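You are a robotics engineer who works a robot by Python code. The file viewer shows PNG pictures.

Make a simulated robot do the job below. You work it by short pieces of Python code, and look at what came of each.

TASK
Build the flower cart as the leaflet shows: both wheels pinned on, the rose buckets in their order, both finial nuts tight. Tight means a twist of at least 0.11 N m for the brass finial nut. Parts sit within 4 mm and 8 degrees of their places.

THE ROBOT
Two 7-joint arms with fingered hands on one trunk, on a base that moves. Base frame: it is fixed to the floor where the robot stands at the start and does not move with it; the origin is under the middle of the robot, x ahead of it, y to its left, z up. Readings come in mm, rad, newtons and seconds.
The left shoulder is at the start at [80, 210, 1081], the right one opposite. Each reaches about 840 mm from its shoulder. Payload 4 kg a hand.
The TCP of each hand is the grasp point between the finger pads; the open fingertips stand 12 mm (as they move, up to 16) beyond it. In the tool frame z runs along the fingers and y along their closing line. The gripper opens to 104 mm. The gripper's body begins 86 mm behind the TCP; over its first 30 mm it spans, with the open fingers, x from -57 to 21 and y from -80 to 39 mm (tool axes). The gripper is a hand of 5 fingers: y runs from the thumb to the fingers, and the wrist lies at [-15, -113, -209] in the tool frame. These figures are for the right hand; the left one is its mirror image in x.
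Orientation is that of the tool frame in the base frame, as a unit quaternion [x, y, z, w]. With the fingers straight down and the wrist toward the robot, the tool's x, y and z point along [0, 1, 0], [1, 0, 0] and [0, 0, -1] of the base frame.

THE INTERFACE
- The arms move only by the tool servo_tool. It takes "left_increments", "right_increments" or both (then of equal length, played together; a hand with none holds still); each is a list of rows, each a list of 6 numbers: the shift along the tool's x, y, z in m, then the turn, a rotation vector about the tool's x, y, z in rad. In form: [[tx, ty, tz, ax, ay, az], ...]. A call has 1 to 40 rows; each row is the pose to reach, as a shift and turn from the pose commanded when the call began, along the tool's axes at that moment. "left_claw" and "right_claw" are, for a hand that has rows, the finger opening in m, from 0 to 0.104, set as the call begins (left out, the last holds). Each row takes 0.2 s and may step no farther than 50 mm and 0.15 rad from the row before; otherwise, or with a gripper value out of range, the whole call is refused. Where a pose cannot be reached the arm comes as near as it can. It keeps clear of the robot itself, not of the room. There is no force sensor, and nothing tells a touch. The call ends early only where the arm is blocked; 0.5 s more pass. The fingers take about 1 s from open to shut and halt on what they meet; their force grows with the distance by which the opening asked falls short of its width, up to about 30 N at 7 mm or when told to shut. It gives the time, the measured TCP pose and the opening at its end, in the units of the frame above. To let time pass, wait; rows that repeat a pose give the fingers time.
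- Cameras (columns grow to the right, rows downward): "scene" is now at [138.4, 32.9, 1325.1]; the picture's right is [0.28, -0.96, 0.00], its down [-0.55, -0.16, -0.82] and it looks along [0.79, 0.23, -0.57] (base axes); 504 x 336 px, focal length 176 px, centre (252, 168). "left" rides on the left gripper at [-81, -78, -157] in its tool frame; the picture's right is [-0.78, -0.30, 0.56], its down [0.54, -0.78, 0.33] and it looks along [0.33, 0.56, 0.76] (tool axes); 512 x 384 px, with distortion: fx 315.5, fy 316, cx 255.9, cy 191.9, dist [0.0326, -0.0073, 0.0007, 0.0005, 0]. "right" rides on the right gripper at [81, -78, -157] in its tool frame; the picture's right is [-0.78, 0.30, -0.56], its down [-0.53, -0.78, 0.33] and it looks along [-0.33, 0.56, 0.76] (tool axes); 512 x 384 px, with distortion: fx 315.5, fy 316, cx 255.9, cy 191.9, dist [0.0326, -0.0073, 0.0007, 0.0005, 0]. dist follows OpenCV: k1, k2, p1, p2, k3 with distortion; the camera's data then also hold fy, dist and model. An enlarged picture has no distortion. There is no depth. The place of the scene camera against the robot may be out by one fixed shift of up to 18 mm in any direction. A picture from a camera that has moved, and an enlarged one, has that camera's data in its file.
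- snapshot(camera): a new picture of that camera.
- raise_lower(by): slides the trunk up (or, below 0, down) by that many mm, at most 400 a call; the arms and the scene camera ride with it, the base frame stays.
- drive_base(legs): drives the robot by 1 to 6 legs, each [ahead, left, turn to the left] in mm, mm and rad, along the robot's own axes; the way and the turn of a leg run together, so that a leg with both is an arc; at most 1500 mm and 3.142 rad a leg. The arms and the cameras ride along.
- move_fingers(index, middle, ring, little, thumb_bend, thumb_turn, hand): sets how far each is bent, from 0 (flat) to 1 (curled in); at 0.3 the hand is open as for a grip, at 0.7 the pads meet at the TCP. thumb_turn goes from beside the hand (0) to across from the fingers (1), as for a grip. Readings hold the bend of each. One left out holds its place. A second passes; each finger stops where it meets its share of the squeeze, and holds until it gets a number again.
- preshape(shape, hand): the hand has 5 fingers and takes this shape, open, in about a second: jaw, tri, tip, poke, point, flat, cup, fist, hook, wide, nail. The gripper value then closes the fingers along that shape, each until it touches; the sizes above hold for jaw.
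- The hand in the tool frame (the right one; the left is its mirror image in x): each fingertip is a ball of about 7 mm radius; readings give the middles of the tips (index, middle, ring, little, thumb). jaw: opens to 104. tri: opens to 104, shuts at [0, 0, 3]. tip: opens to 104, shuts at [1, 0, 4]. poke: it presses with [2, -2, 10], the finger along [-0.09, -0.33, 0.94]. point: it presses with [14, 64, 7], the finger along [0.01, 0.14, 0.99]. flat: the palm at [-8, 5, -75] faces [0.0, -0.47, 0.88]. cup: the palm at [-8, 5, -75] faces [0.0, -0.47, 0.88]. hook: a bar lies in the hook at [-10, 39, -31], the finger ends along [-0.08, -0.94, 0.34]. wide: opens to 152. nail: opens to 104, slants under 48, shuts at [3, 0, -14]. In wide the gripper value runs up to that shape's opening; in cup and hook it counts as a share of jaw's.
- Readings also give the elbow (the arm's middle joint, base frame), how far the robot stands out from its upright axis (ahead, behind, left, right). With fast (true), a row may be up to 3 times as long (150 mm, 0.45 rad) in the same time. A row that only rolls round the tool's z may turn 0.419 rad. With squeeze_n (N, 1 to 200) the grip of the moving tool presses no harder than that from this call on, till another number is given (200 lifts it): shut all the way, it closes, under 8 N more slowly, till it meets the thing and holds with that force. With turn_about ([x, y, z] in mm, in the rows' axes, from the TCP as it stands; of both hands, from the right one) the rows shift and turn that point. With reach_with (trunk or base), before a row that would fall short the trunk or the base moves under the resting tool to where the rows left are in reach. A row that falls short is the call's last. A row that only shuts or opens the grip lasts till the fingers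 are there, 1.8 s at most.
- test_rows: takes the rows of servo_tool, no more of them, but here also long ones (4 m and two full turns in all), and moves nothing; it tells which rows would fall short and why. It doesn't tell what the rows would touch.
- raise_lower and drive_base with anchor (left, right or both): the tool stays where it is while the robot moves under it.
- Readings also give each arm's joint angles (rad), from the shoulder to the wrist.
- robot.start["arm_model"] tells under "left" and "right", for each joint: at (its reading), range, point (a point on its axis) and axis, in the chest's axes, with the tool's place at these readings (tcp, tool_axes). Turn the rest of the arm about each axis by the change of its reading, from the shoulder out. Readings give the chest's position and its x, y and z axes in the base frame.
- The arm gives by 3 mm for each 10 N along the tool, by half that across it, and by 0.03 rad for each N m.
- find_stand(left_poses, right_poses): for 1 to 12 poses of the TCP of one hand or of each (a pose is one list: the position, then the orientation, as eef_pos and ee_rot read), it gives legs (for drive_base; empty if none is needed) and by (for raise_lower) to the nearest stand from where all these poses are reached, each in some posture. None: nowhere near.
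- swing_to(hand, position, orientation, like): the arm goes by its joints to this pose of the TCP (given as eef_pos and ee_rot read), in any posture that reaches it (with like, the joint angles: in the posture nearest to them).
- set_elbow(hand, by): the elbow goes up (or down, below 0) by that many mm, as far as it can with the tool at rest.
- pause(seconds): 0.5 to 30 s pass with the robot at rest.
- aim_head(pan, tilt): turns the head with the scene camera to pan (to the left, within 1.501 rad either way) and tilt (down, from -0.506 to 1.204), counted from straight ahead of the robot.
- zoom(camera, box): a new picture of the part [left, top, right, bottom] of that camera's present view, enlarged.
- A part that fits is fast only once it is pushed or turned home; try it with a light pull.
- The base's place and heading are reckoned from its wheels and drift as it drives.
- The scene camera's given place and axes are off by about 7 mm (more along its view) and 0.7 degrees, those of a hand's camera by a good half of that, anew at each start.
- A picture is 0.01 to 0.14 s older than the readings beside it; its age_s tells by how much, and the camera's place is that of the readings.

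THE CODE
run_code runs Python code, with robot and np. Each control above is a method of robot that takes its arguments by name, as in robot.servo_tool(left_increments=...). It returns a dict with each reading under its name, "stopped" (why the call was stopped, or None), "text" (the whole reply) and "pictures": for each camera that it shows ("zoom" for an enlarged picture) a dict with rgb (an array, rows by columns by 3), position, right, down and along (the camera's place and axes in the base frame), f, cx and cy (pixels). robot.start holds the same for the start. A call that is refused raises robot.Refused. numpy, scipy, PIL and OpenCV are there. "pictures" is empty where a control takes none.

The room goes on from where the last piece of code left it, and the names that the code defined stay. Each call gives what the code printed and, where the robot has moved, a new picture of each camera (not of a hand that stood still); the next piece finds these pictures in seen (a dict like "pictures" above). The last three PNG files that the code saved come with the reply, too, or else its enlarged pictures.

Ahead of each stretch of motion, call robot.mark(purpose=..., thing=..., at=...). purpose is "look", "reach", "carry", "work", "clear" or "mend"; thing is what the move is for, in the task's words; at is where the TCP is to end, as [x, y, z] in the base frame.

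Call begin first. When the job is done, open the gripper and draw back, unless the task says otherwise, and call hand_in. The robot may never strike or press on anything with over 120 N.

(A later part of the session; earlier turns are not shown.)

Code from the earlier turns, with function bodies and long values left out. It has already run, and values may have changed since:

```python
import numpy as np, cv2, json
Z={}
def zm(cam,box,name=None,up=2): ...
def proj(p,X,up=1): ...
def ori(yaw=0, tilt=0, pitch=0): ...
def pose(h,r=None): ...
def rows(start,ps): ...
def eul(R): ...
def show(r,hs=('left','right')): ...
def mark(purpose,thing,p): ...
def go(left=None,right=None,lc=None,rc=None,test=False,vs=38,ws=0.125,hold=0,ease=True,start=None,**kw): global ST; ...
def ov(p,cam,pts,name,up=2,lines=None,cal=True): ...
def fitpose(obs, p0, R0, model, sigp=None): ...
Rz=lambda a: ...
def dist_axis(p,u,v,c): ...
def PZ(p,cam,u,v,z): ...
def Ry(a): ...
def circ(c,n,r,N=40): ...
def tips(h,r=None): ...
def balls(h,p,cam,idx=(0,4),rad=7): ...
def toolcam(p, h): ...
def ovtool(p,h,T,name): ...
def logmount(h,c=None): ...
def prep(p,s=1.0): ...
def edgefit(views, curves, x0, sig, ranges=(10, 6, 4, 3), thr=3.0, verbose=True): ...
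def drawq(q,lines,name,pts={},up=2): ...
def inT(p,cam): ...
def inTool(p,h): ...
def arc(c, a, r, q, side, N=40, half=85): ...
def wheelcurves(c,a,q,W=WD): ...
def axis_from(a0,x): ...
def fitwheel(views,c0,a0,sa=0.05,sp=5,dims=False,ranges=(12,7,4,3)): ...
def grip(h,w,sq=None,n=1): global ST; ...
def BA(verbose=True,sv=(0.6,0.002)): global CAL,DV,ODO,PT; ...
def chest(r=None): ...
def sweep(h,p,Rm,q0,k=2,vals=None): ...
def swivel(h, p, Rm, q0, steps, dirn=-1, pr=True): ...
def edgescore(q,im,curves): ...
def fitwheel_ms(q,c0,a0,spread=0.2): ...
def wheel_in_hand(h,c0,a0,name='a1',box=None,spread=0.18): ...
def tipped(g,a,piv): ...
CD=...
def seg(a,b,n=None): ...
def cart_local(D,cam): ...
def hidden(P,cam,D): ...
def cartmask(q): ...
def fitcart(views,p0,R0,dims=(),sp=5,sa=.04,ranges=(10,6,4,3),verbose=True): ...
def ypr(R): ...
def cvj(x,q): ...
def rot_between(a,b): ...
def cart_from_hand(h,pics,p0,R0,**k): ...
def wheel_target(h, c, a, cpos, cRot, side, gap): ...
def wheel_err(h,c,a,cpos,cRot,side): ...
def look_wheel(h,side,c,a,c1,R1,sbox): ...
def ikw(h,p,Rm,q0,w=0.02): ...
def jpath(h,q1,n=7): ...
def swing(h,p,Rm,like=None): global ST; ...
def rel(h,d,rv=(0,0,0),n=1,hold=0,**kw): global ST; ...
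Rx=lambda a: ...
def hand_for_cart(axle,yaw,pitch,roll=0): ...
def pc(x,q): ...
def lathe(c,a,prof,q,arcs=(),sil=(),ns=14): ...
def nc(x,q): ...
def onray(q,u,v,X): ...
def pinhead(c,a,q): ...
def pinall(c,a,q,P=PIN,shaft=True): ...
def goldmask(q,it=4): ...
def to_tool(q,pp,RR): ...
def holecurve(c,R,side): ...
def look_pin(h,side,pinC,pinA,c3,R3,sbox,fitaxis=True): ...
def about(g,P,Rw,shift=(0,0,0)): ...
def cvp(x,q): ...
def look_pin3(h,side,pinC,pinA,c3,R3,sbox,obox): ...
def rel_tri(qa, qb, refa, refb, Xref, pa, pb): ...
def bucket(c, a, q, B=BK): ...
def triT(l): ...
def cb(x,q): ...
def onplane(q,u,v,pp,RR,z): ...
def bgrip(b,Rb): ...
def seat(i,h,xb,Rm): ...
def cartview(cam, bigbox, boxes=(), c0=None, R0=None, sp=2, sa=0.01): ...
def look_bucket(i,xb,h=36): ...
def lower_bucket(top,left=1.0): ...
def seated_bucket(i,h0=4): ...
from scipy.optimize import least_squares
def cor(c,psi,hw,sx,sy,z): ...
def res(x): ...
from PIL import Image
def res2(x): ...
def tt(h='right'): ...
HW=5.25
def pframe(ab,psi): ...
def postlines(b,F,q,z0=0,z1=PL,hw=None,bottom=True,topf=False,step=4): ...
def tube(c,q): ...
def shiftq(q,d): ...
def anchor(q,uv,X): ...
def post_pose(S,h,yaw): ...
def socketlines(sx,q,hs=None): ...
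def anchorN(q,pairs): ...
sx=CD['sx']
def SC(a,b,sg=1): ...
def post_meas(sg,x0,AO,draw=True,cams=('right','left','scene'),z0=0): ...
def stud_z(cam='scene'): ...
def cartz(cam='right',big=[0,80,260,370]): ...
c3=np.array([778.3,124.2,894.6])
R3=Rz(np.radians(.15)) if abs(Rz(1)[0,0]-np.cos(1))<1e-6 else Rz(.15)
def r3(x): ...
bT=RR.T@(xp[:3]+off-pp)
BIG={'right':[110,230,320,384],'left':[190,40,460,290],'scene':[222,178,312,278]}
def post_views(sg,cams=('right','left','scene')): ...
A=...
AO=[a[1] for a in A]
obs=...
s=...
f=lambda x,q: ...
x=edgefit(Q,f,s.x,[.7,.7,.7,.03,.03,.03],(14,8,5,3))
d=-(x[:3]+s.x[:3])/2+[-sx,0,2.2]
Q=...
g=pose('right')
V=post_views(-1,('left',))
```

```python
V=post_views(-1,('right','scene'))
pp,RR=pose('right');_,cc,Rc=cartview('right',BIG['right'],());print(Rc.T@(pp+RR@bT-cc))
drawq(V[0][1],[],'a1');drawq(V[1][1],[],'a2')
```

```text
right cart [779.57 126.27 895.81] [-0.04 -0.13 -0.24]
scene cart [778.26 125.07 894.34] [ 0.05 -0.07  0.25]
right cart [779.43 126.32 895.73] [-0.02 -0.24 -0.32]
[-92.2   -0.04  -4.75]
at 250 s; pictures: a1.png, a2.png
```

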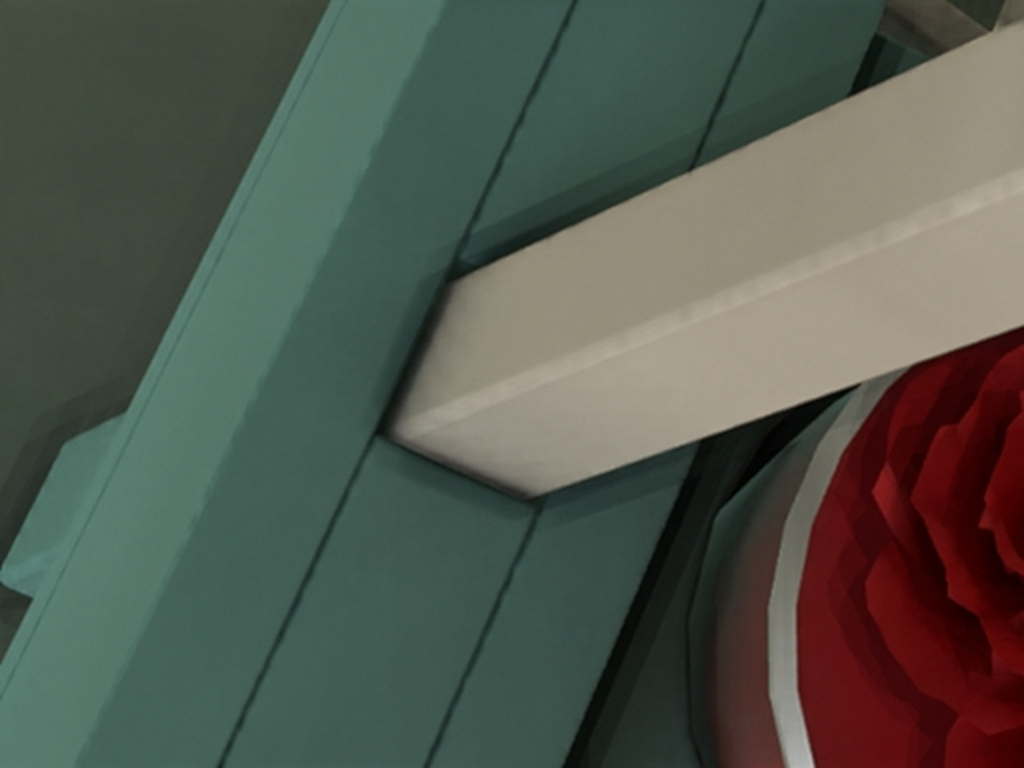

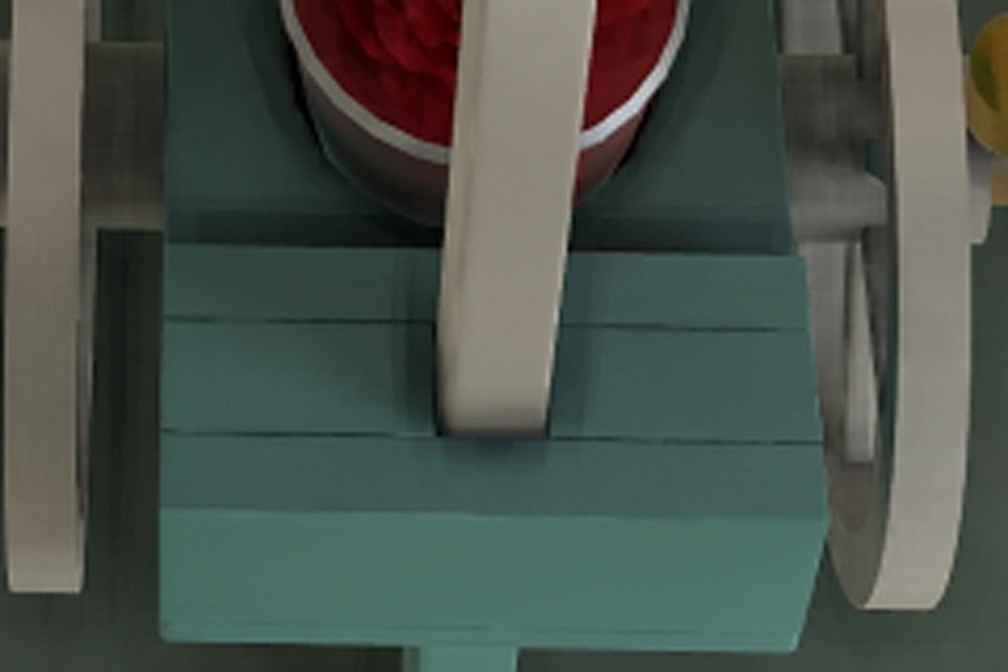

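```python
g=pose('right')
go(right=[(g[0]+[-.6,-.2,-20],g[1],4)],ease=False,hold=0);print(tt())
pp,RR=pose('right');_,cc,Rc=cartview('right',BIG['right'],());dpt=Rc.T@(pp+RR@bT-cc);print(dpt)
Z['R37']=zm('right',[140,200,290,312],'a1')
if dpt[2]<-22:
    mark('work','post',pp-[0,0,8])
    g=pose('right');go(right=[(g[0]+[0,0,-9],g[1],2)],ease=False,hold=1);print(tt())
    pp,RR=pose('right');_,cc,Rc=cartview('right',BIG['right'],());dpt=Rc.T@(pp+RR@bT-cc);print(dpt)
    Z['R38']=zm('right',[140,200,290,312],'a2')
```

```text
6 rows
right [ 686.8  126.  1029.5] [88.6  0.6  1.1] w 8.2 q [ 0.62  1.29 -1.03  1.99  1.68 -1.52 -0.21] elb [ 647. -232. 1070.]
  err [0.8 1.7 0. ] [-0.09  0.14  0.  ]
[[0.9, 11.2, 4.3], [-8.6, -1.7, -59.0], [-0.6, -10.1, 3.0]]
right cart [778.6  126.57 894.25] [ 0.08 -0.04 -0.27]
[-91.52   1.25 -23.58]
5 rows
right [ 684.8  126.4 1021.3] [88.6  0.5  1.1] w 7.5 q [ 0.63  1.27 -1.05  2.    1.66 -1.52 -0.22] elb [ 644. -237. 1062.]
  err [-2.   0.3  0.8] [ 0.09 -0.14 -0.  ]
[[0.9, 11.2, 4.3], [-8.6, -1.7, -59.0], [0.4, -9.6, 2.2]]
right cart [777.56 125.63 896.53] [-0.01 -1.45 -0.28]
[-92.95   2.65 -31.79]
at 253 s; pictures: scene, right, a1.png, a2.png
```

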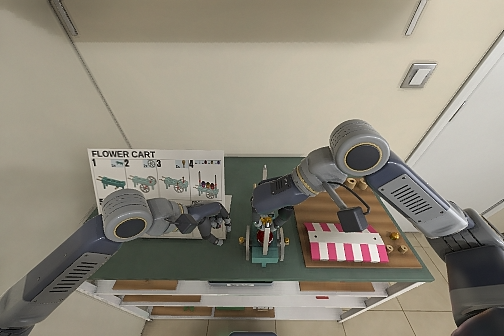

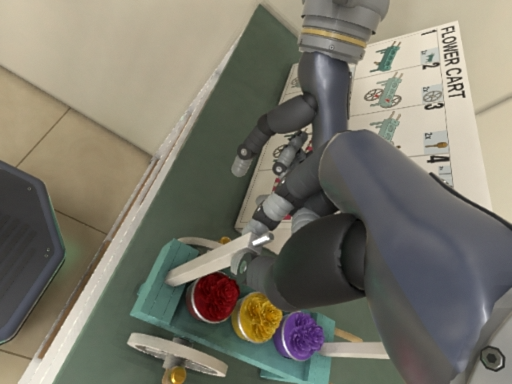

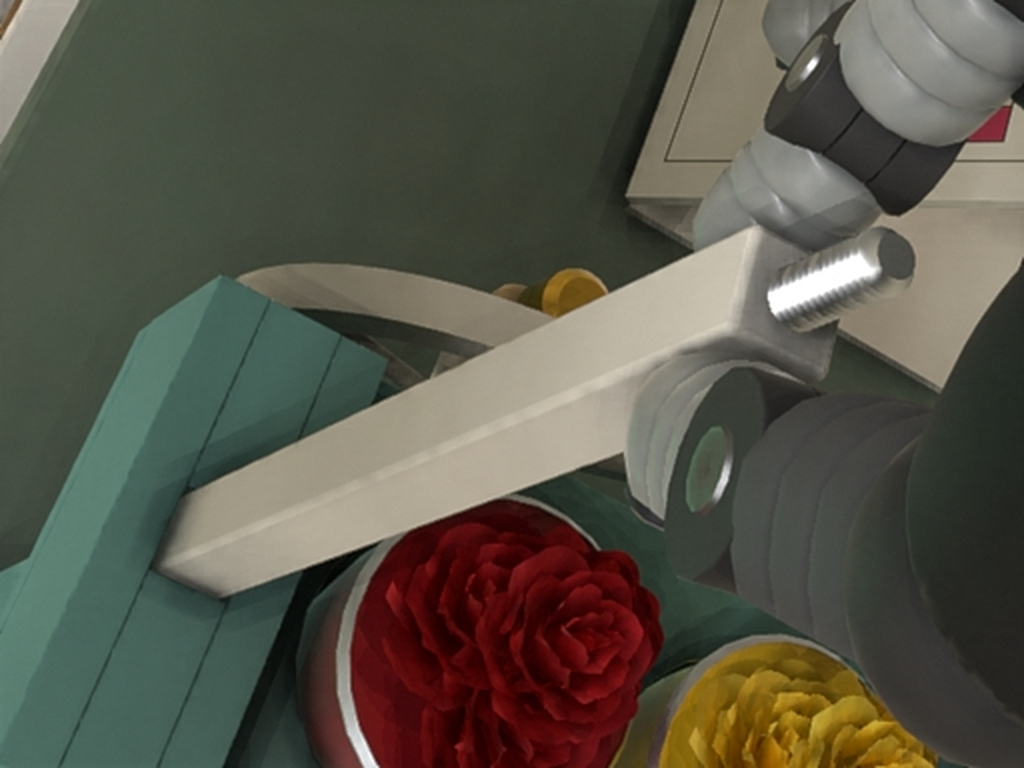

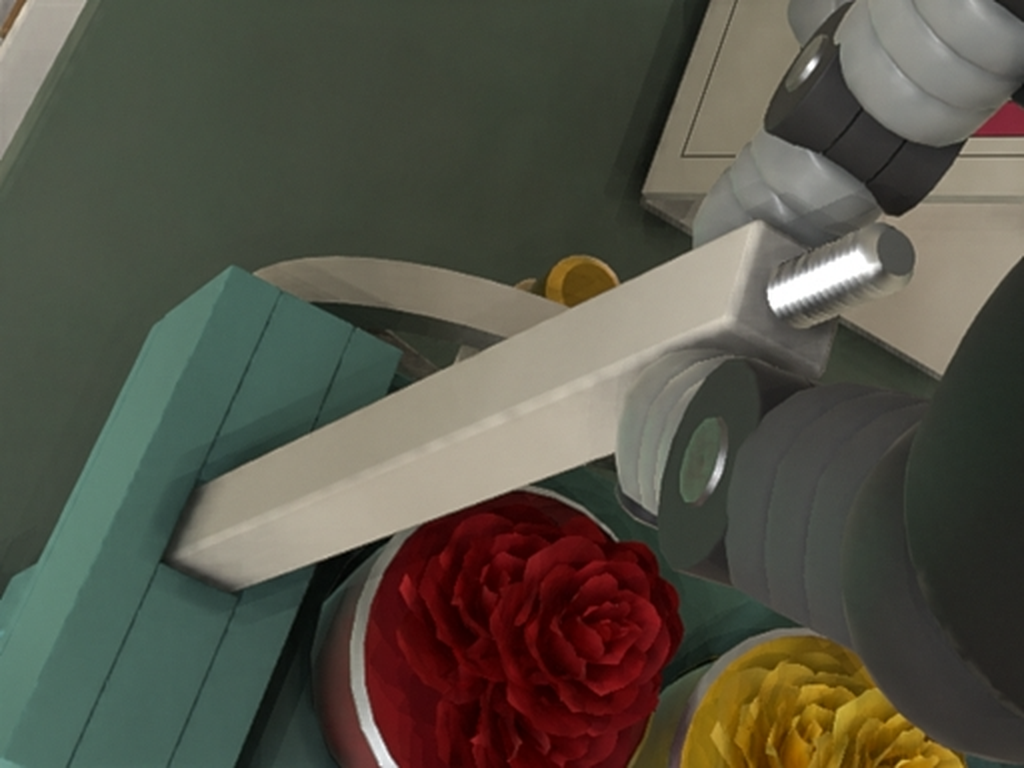

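```python
_,cc,Rc=cartview('left',BIG['left'],())
g=pose('right')
mark('clear','post',g[0]+[0,0,50])
go(right=[(g[0]+[.8,0,2.2],g[1],1.2)],ease=False,rc=30,hold=2)
go(right=[(g[0]+[1,0,20],g[1],10),(g[0]+[1,0,52],g[1],16)],ease=False)
_,cc,Rc=cartview('left',BIG['left'],())
Z['R39']=zm('right',[140,200,290,312],'a1')
Z['S39']=zm('scene',[200,150,350,280],'a2')
Z['S39a']=zm('scene',[290,195,410,275],'a3')
```

```text
left cart [777.16 125.05 895.56] [ 0.03 -1.62 -0.13]
2 rows
right [ 687.4  124.9 1022.7] [88.6  0.6  1.1] w 28.9 q [ 0.63  1.27 -1.04  2.    1.66 -1.52 -0.22] elb [ 644. -237. 1062.]
  err [ 1.8 -1.5 -0.8] [-0.09  0.14  0.  ]
4 rows
right [ 685.   126.5 1073.7] [88.6  0.5  1.1] w 30.3 q [ 0.58  1.42 -0.92  1.93  1.78 -1.57 -0.16] elb [ 665. -231. 1100.]
  err [-0.8  0.1  0.4] [0. 0. 0.]
left cart [778.47 125.01 894.55] [ 0.02 -0.1  -0.12]
at 255 s; pictures: scene, right, a1.png, a2.png, a3.png
```

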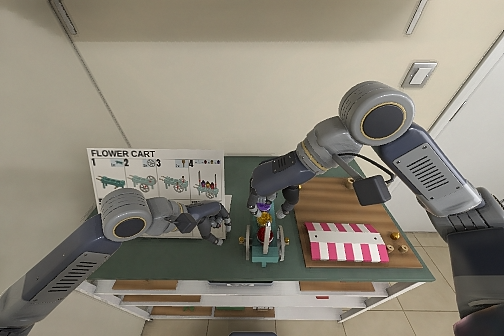

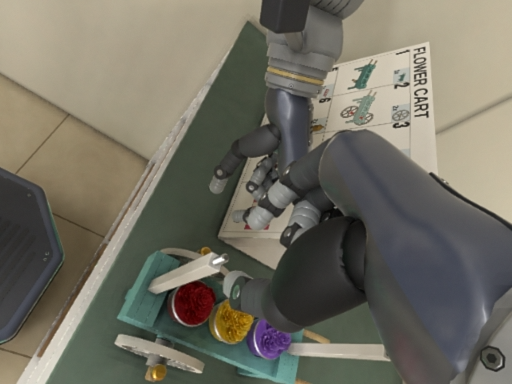

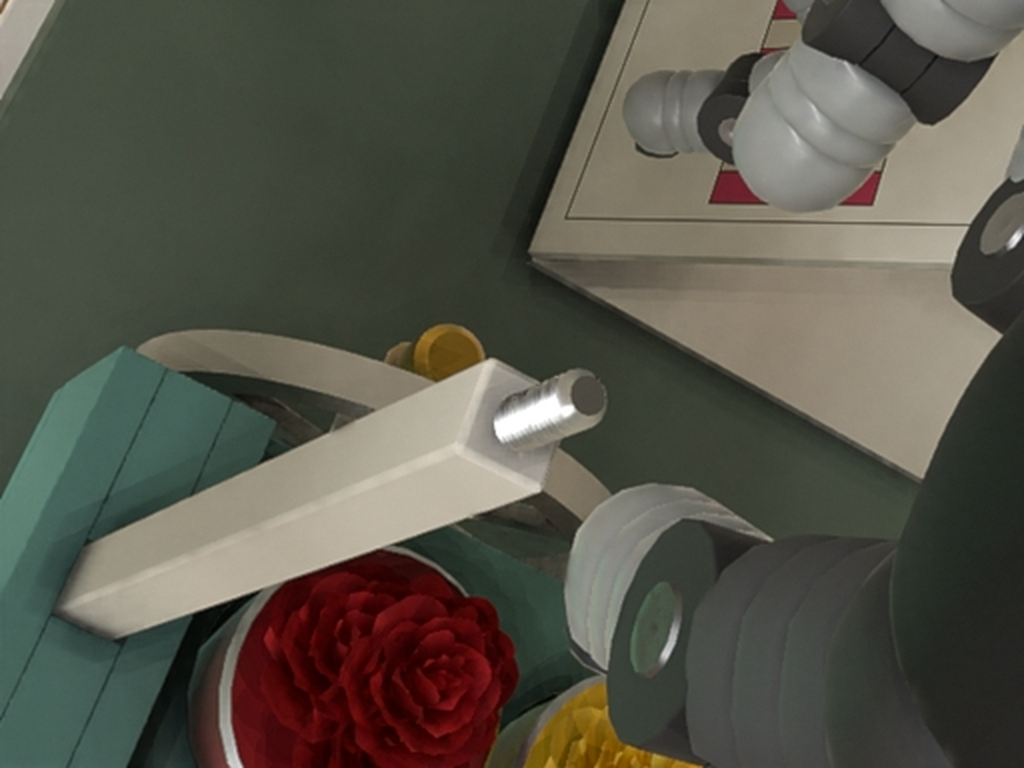

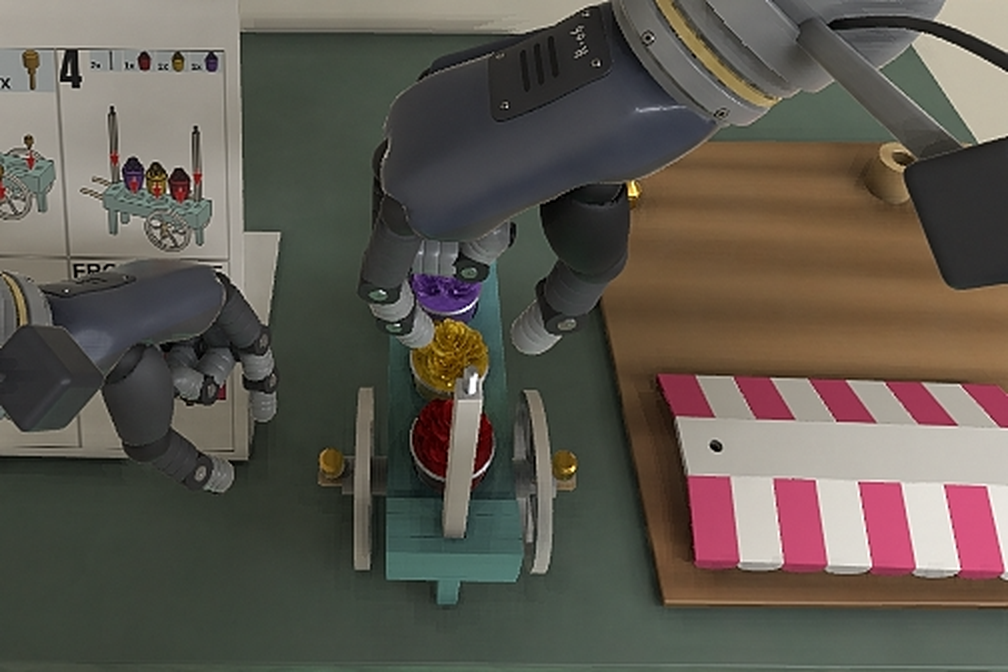

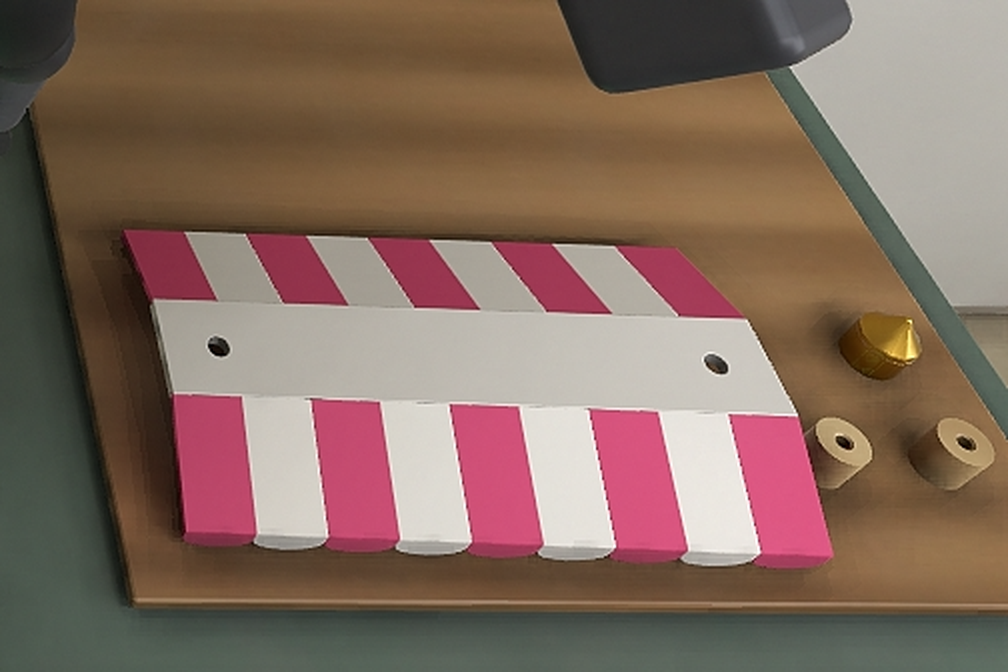

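```python
c3=np.array([778.4,125.,894.6]);R3=np.eye(3)
for k,n in (('R12a','a1'),('R2tray','a2')):
    im=Z[k]['rgb'];Image.fromarray(im).resize((im.shape[1]*2,im.shape[0]*2),Image.LANCZOS).save(n+'.png')
ql=inT(robot.snapshot(camera='left')['pictures']['left'],'left');print(proj(ql,np.array([757,-21,830.])))
u,v=proj(ql,np.array([757,-40,825.]));Z['L40']=zm('left',[u-80,max(0,v-60),u+80,max(0,v-60)+120],'a3')
ikw('right',np.array([757.5,-135,812.]),ori(-1),np.array([1.1,1.,-1.3,2.0,.8,-1.3,.6]))
ikw('right',np.array([778,125,1030.]),ori(90),np.array([0.58,1.42,-0.92,1.6,1.78,-1.57,-0.4]))
print([j['range'] for j in robot.start['arm_model']['left']['joints']] if 'joints' in robot.start['arm_model']['left'] else robot.start['arm_model']['left'])
```

```text
[410.92 101.92]
right q [ 1.65  0.93 -1.85  2.06  0.55 -1.1   0.57] e 0.0 0.0 elb [ 388. -301.  982.] wr [ 644. -148. 1021.]
right q [ 0.52  1.36 -1.04  1.61  1.69 -1.54 -0.49] e 0.0 0.0 elb [ 669. -215. 1084.] wr [ 793.   11. 1239.]
{'at': [1.16989, 1.73748, -0.54734, 1.79839, 1.56643, -2.01254, 0.62518], 'range': [[-1.8675, 1.8675], [-1.15192, 2.16421], [-2.56563, 2.56563], [0.03491, 2.56563], [-2.86234, 2.86234], [-2.00713, 2.00713], [-3.00197, 3.00197]], 'point': [[77.3, 208.2, 70.6], [77.4, 208.4, 0.6], [112.0, 290.0, 15.7], [184.3, 487.4, 34.2], [206.1, 420.2, 102.3], [272.2, 311.9, 262.0], [314.6, 312.0, 206.3]], 'axis': [[-0.0024, -0.0015, 1.0], [0.9207, -0.3903, 0.0016], [-0.3844, -0.9077, -0.1683], [0.8212, -0.253, -0.5116], [-0.3241, 0.5311, -0.7829], [-0.4662, -0.8098, -0.3563], [-0.6056, -0.0015, 0.7958]], 'slides': [False, False, False, False, False, False, False], 'tcp': [386.6, 297.3, 53.3], 'tool_axes': [[0.0006, 1.0, 0.0024], [1.0, -0.0006, 0.0047], [0.0047, 0.0024, -1.0]]}
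at 255 s; pictures: a1.png, a2.png, a3.png
```

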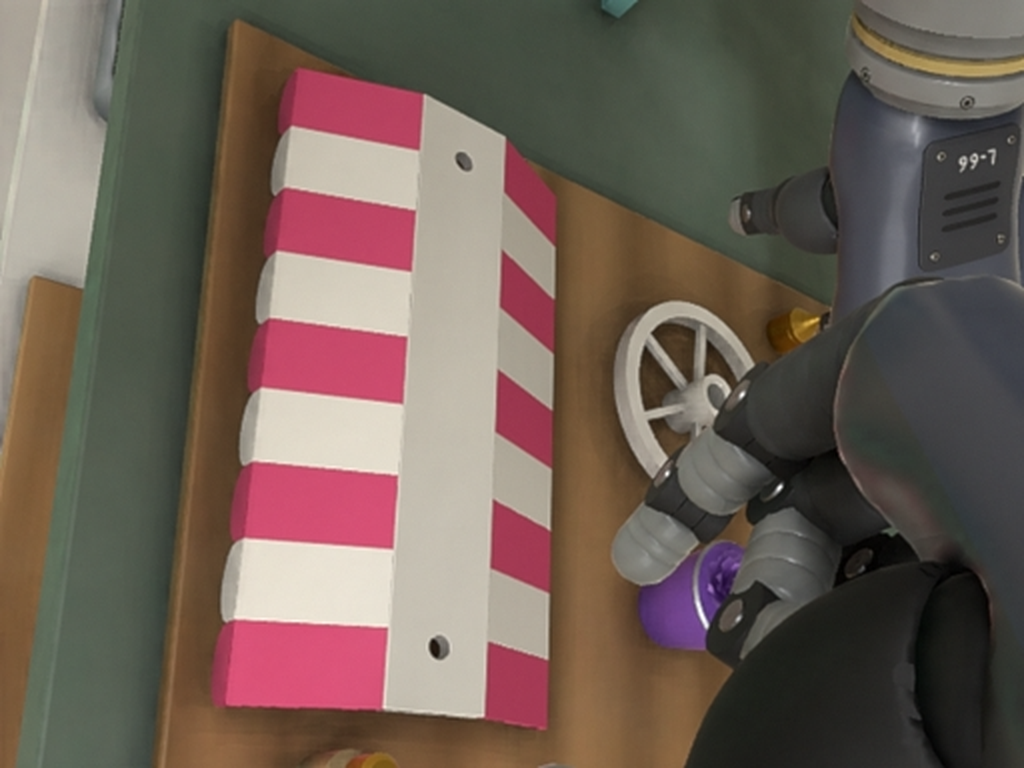

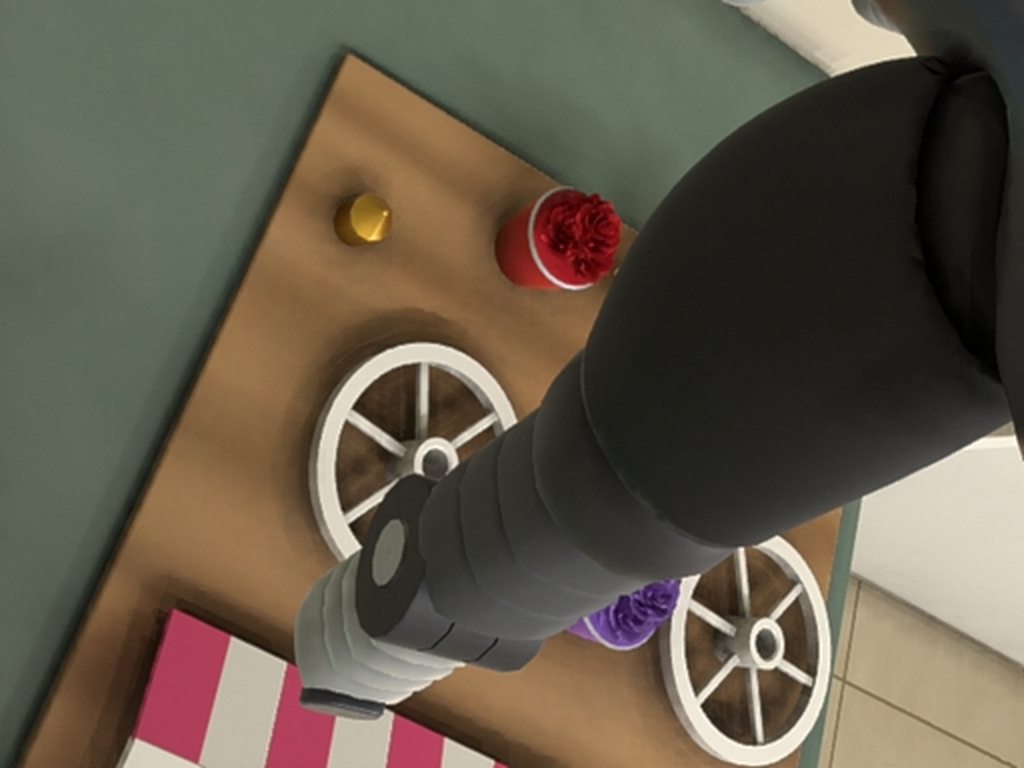

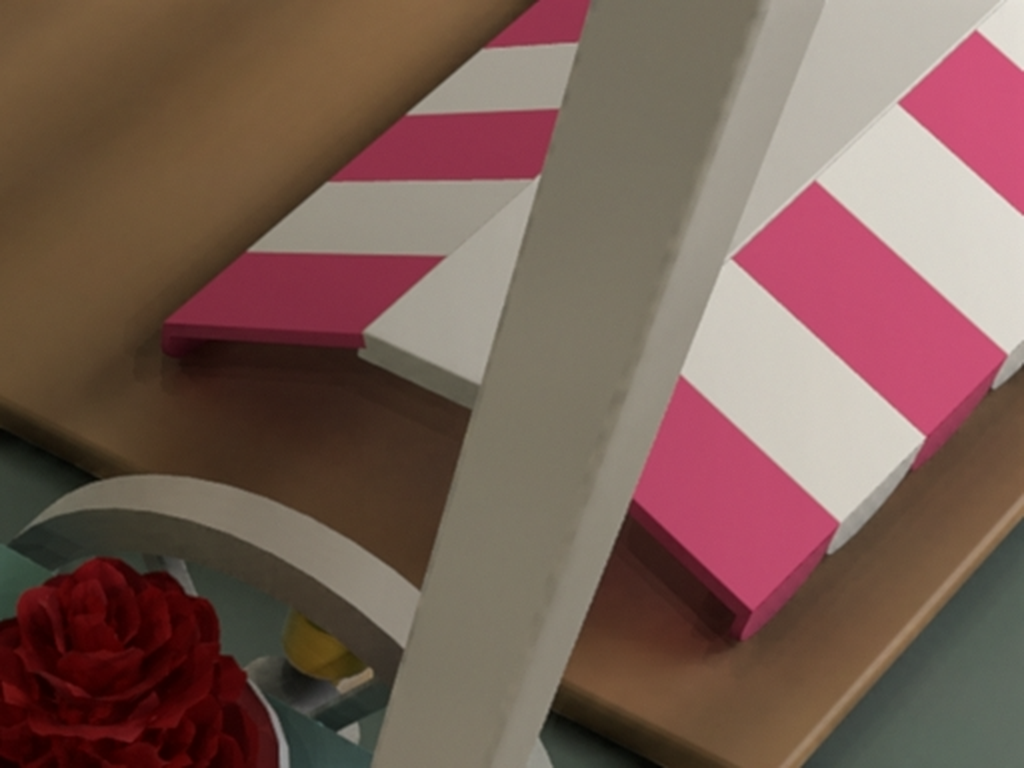

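```python
AC=np.array([757.4,-135.2,839.7])
mark('reach','awning',AC-[0,0,28])
ST=robot.preshape(shape='wide',hand='right');print(ST['right_fingertips'],ST['right_grip_width'])
wp=[(np.array([725,0,1060.]),ori(52)),(np.array([752,-105,955.]),ori(10)),(AC+[0,3,45],ori(-1),20)]
t=go(right=wp+[(AC+[0,3,-30],ori(-1))],test=True);print(t['text'][:40])
if 'every row' in t['text']:
    go(right=wp,rc=140);print(ST['right_fingertips'],ST['right_grip_width'])
```

```text
[[4.9, 81.6, -12.8], [-11.6, 77.9, -9.9], [-26.5, 77.5, -14.1], [-47.2, 70.1, -27.9], [-1.5, -82.4, -12.6]] 148.4
19 rows: every row is in reach
right fingertips at the last pose, as now bent (base frame): [[824.0, 213.0, 823.0], [827.0, 196.0, 820.0], [833.0, 182.0, 824.0], [833.0, 160.0, 839.0], [675.0, 146.0, 822.0]]
every row is in reach
right fingertips a
17 rows
right [ 760.5 -132.8  884.5] [-1.1  0.4  0.3] w 140.2 q [ 1.55  0.85 -1.5   2.16  0.68 -1.41  0.45] elb [ 412. -284.  961.]
  err [ 3.1 -0.6 -0.2] [ 0.35 -0.32 -0.13]
[[6.0, 77.4, -8.9], [-10.8, 77.0, -8.2], [-26.7, 77.9, -11.8], [-44.1, 73.5, -32.8], [-0.2, -78.1, -9.2]] 140.2
at 260 s; pictures: scene, right
```

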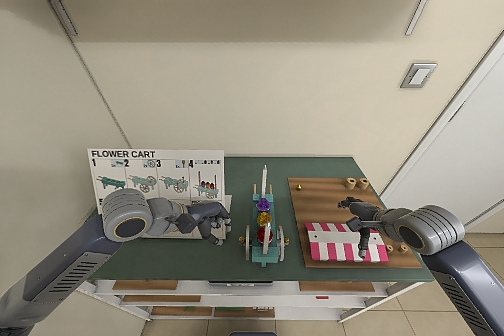

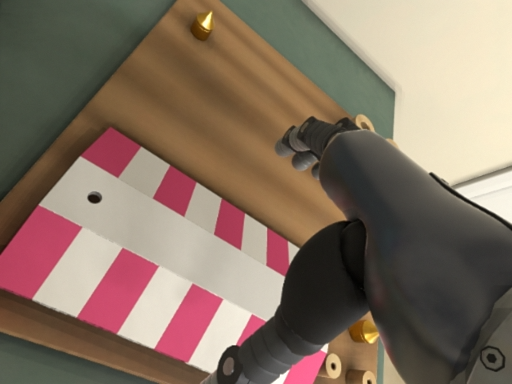

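```python
from scipy.spatial.transform import Rotation as Rot
AW=dict(L=114.5,wr=18.6,we=61.,de=19.5,hx=93.2,rh=3.6)
def awlines(c,Rm,q,D=None,n=10):
    D=D or AW;L,wr,we,de=D['L'],D['wr'],D['we'],D['de'];out=[]
    for s in(-1,1):
        out.append(np.linspace([-L+2,s*wr,0],[L-2,s*wr,0],54));out.append(np.linspace([-L+2,s*we,-de],[L-2,s*we,-de],54))
        for k in range(10):
            x=-L+k*2*L/9;out.append(np.linspace([x,s*(wr+2),-de*2/(we-wr)],[x,s*(we-2),-de*(1-2/(we-wr))],n))
        out.append(np.linspace([s*L,-wr+2,0],[s*L,wr-2,0],n))
        out.append(circ(np.array([s*D['hx'],0,0]),np.array([0,0,1.]),D['rh'],16))
    return [c+l@Rm.T for l in out]
def rz(deg): return Rot.from_euler('z',deg,degrees=True).as_matrix()
Z['R41']=zm('right',[0,110,340,384]);Z['S41']=zm('scene',[290,195,410,275])
RA=rz(89)
views={'R41':inT(Z['R41'],'right'),'S39':inT(Z['S39a'],'scene'),'R12':inT(Z['R12a'],'right'),'L40':inT(Z['L40'],'left')}
def awfit(qs,c0,R0,dims=(),sp=2,sa=.015,ranges=(12,8,5,3)):
    def un(x):
        D=dict(AW);D.update({k:x[6+i] for i,k in enumerate(dims)});return x[:3],Rot.from_rotvec(x[3:6]).as_matrix()@R0,D
    def f(x,q):
        c,Rm,D=un(x);return awlines(c,Rm,q,D)
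    x=edgefit(qs,f,np.r_[c0,0,0,0,[AW[k] for k in dims]],[sp]*3+[sa]*3+[1.]*len(dims),ranges)
    return un(x)
for k,q in views.items():
    c,Rm,D=awfit([q],AC,RA,ranges=(24,14,8,5,3));print(k,c,np.degrees(Rot.from_matrix(Rm@RA.T).as_rotvec()))
    views[k]=(q,c,Rm)
for k,n in (('R41','a1'),('S39','a2'),('R12','a3')):
    q,c,Rm=views[k];drawq(q,awlines(c,Rm,q),n)
```

```text
edges 348 inliers 325 med 0.24
R41 [ 757.07 -137.42  839.98] [ 0.16 -0.38 -0.07]
edges 468 inliers 447 med 0.22
S39 [ 758.58 -136.78  837.23] [-0.04 -0.14 -0.22]
edges 468 inliers 454 med 0.24
R12 [ 759.15 -134.77  839.14] [-0.03 -0.1  -0.15]
edges 177 inliers 153 med 0.26
L40 [ 759.02 -137.75  837.91] [-0.1   0.03 -0.12]
at 260 s; pictures: a1.png, a2.png, a3.png
```

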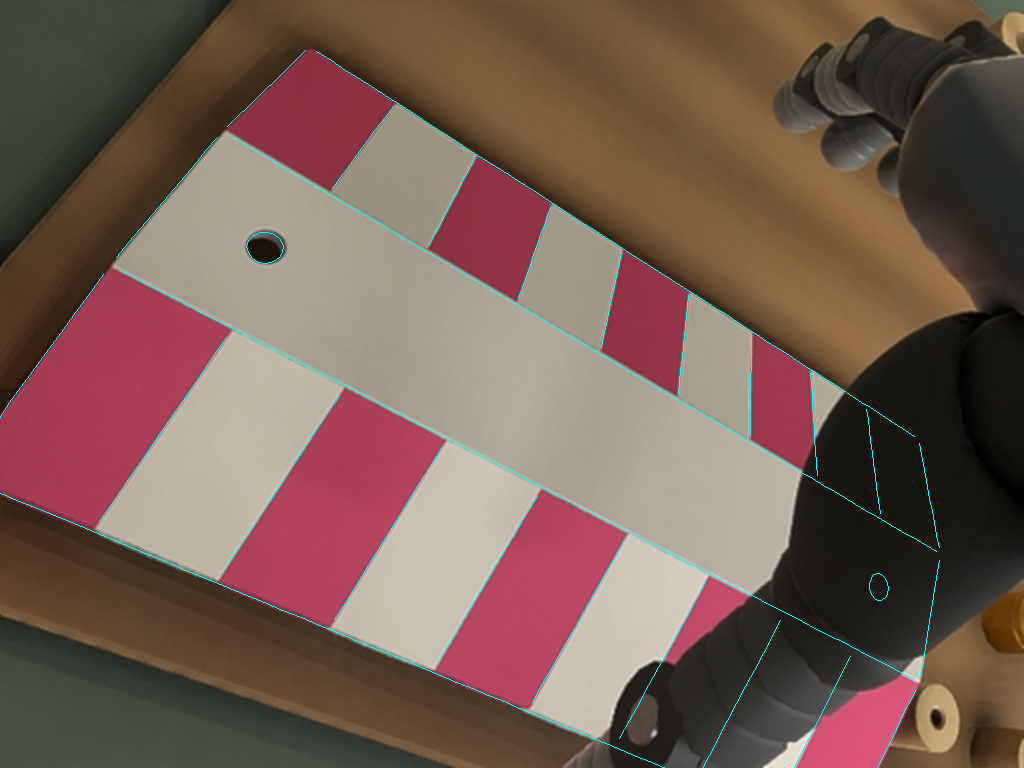

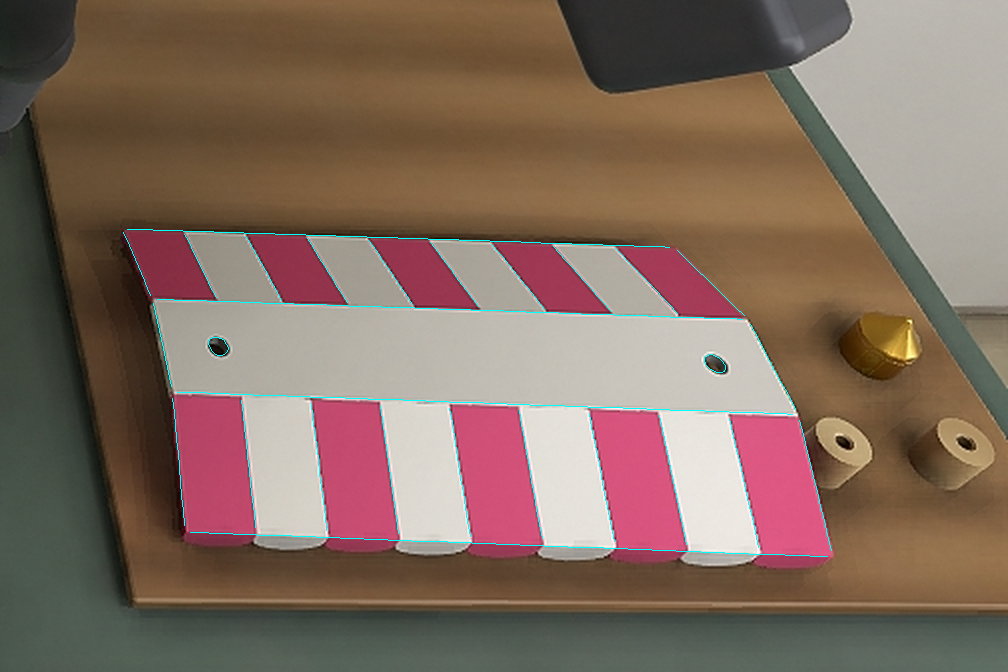

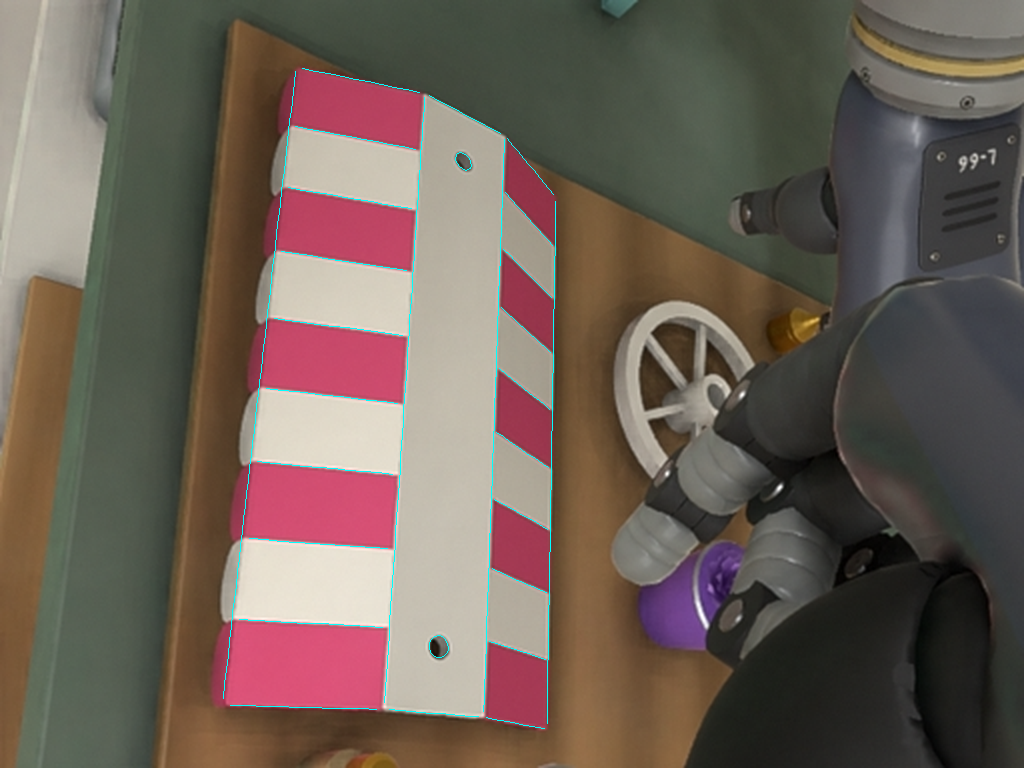

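```python
AW['hx']=93.4
for k in('R41','R12'):
    q,c,Rm=views[k];c,Rm,D=awfit([q],c,Rm,dims=('L','wr','we','de','rh'),ranges=(5,3,3));print(k,c,{a:round(float(b),2) for a,b in D.items()})
    if k=='R12':D12=D
    else:D41=D
for k in AW:AW[k]=float((D12[k]+D41[k])/2)
q,c,Rm=views['R41'];cA,RAw,_=awfit([q],c,Rm,ranges=(5,3,3));pp,RR=pose('right');print('in tool',RR.T@(cA-pp),np.degrees(Rot.from_matrix(RR.T@RAw).as_euler('xyz')))
u,v=proj(inT(seen['right'],'right'),cA+RAw@[AW['hx'],0,0]);Z['R41h']=zm('right',[u-24,v-18,u+24,v+18],'a1')
q0=inT(robot.snapshot(camera='scene')['pictures']['scene'],'scene')
bx=[]
for sg in(-1,1):
    u,v=proj(q0,c3+[sg*sx,0,140]);bx.append([u-18,v-12,u+18,v+12])
(qb,qf,qk),cc,Rc=cartview('scene',BIG['scene'],bx)
drawq(qf,postlines(np.array([-sx,0,-30.]),np.eye(3),qf,100,topf=True),'a2');drawq(qk,postlines(np.array([sx,0,-30.]),np.eye(3),qk,100,topf=True),'a3')
```

```text
edges 347 inliers 336 med 0.19
R41 [ 757.41 -137.48  839.47] {'L': 114.58, 'wr': 19.03, 'we': 61.32, 'de': 19.41, 'hx': 93.4, 'rh': 3.91}
edges 468 inliers 464 med 0.21
R12 [ 759.13 -134.73  838.9 ] {'L': 114.61, 'wr': 19.03, 'we': 60.75, 'de': 18.88, 'hx': 93.4, 'rh': 3.72}
edges 347 inliers 337 med 0.24
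in tool [-4.97 -3.35 44.89] [-179.76   -0.19   -0.03]
scene cart [778.3  124.99 895.26] [-0.11  0.06  0.28]
at 260 s; pictures: a1.png, a2.png, a3.png
```

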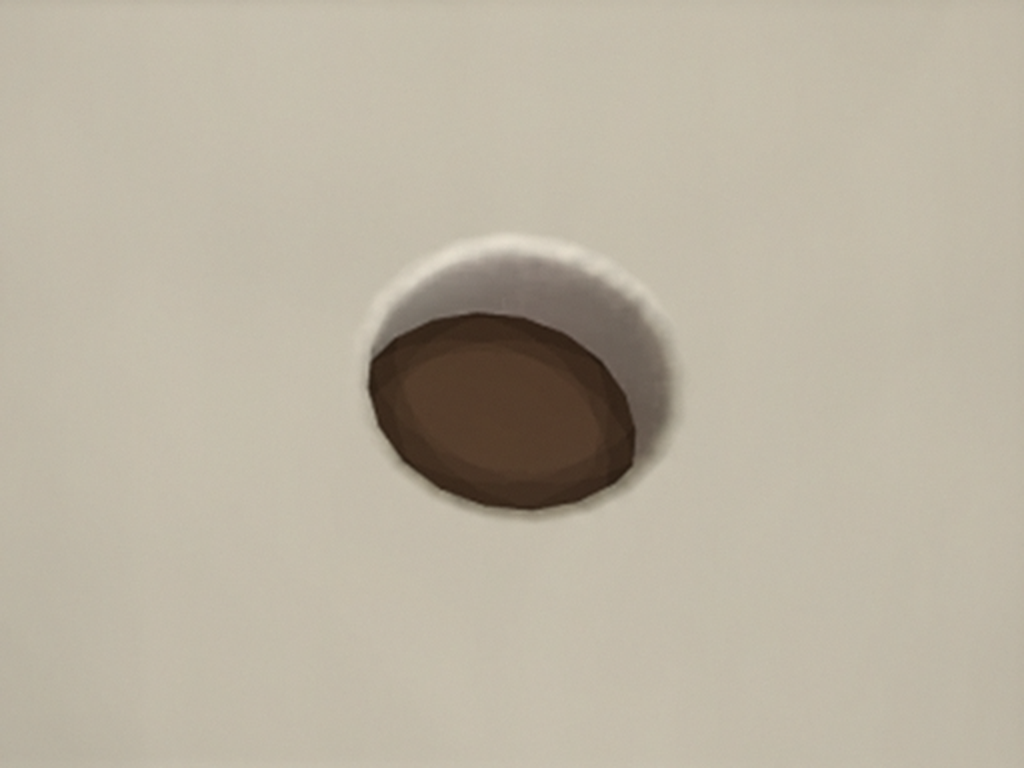

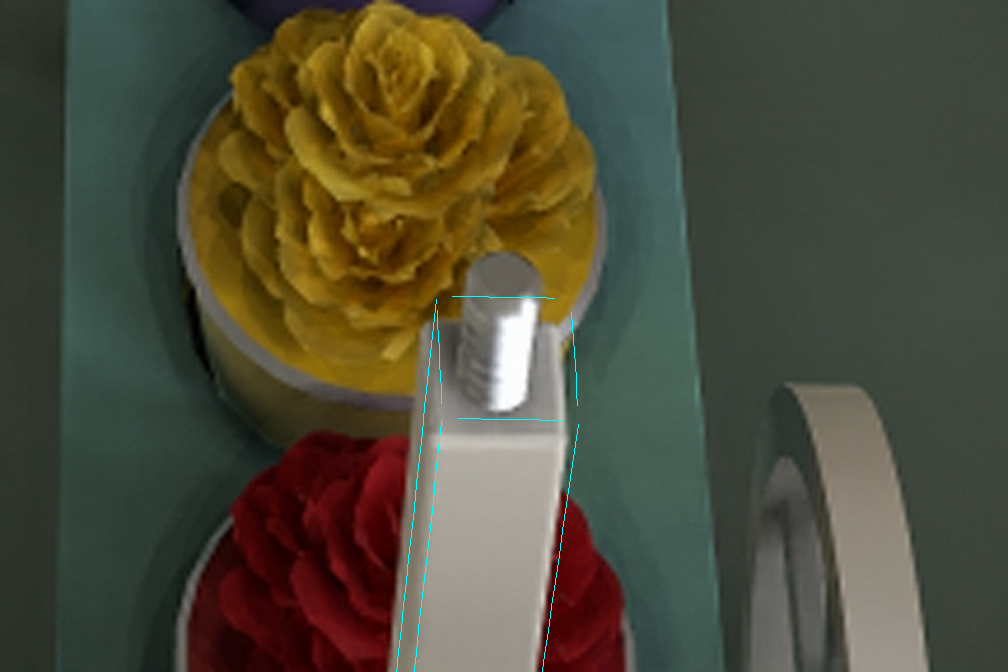

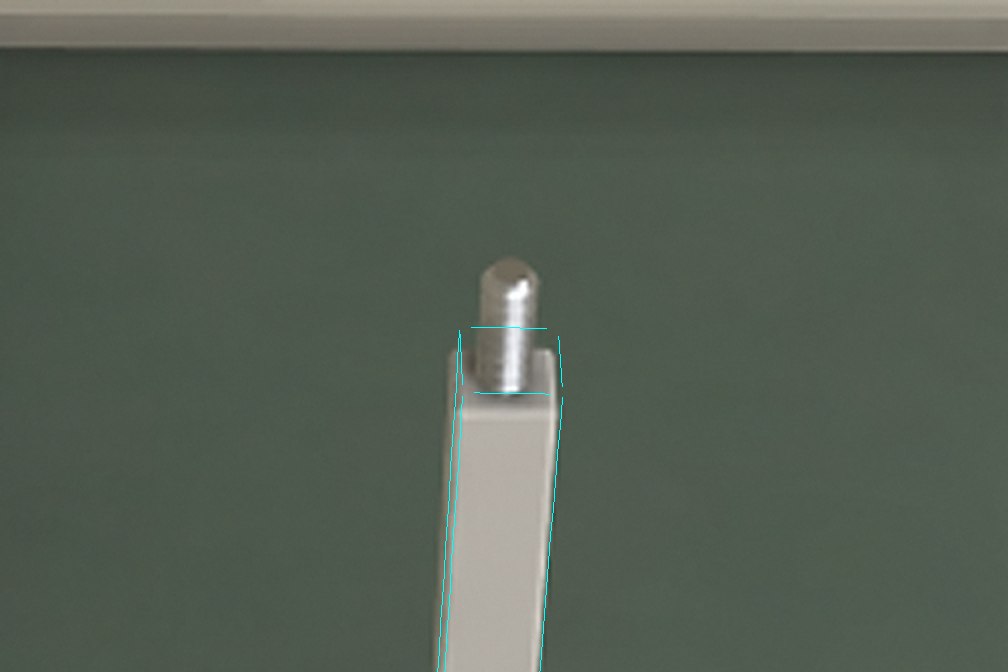

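```python
g=pose('right');Rg=ori(-1.1,0.2,0.1)
tgt=cA-Rg@np.array([-3,-.4,-25.6]);print(tgt-g[0])
go(right=[(np.r_[tgt[:2],g[0][2]-28],Rg,18),(tgt,Rg,14)],rc=136);print(ST['right_fingertips'],ST['right_grip_width'])
pp,RR=pose('right');q=inT(zm('right',[0,40,400,384]),'right')
c,Rm,_=awfit([q],cA,RAw,ranges=(20,12,8,5,3));print('in tool',RR.T@(c-pp),np.degrees(Rot.from_matrix(RR.T@Rm).as_euler('xyz')))
drawq(q,awlines(c,Rm,q),'a1');print((tips('right')-c)@Rm)
zm('scene',[290,195,410,275],'a2')
```

```text
[ -2.69  -1.55 -70.53]
7 rows
right [ 756.4 -135.8  813. ] [-1.  -0.2 -0. ] w 136.0 q [ 1.73  0.74 -1.78  2.07  0.5  -1.2   0.38] elb [ 375. -258.  939.]
  err [-1.4 -1.4 -1. ] [-0.36  0.14  0.13]
[[5.1, 73.6, -7.8], [-10.9, 75.5, -6.7], [-27.0, 76.0, -10.3], [-44.2, 70.8, -31.7], [-0.1, -76.4, -8.2]] 136.0
edges 303 inliers 266 med 0.19
in tool [  0.04   2.1  -26.55] [179.78   0.32   0.11]
[[  5.09 -71.42 -19.05]
 [-10.91 -73.35 -20.07]
 [-26.99 -73.89 -16.38]
 [-44.08 -68.81   5.13]
 [ -0.4   78.57 -18.05]]
at 262 s; pictures: scene, right, a1.png, a2.png
```

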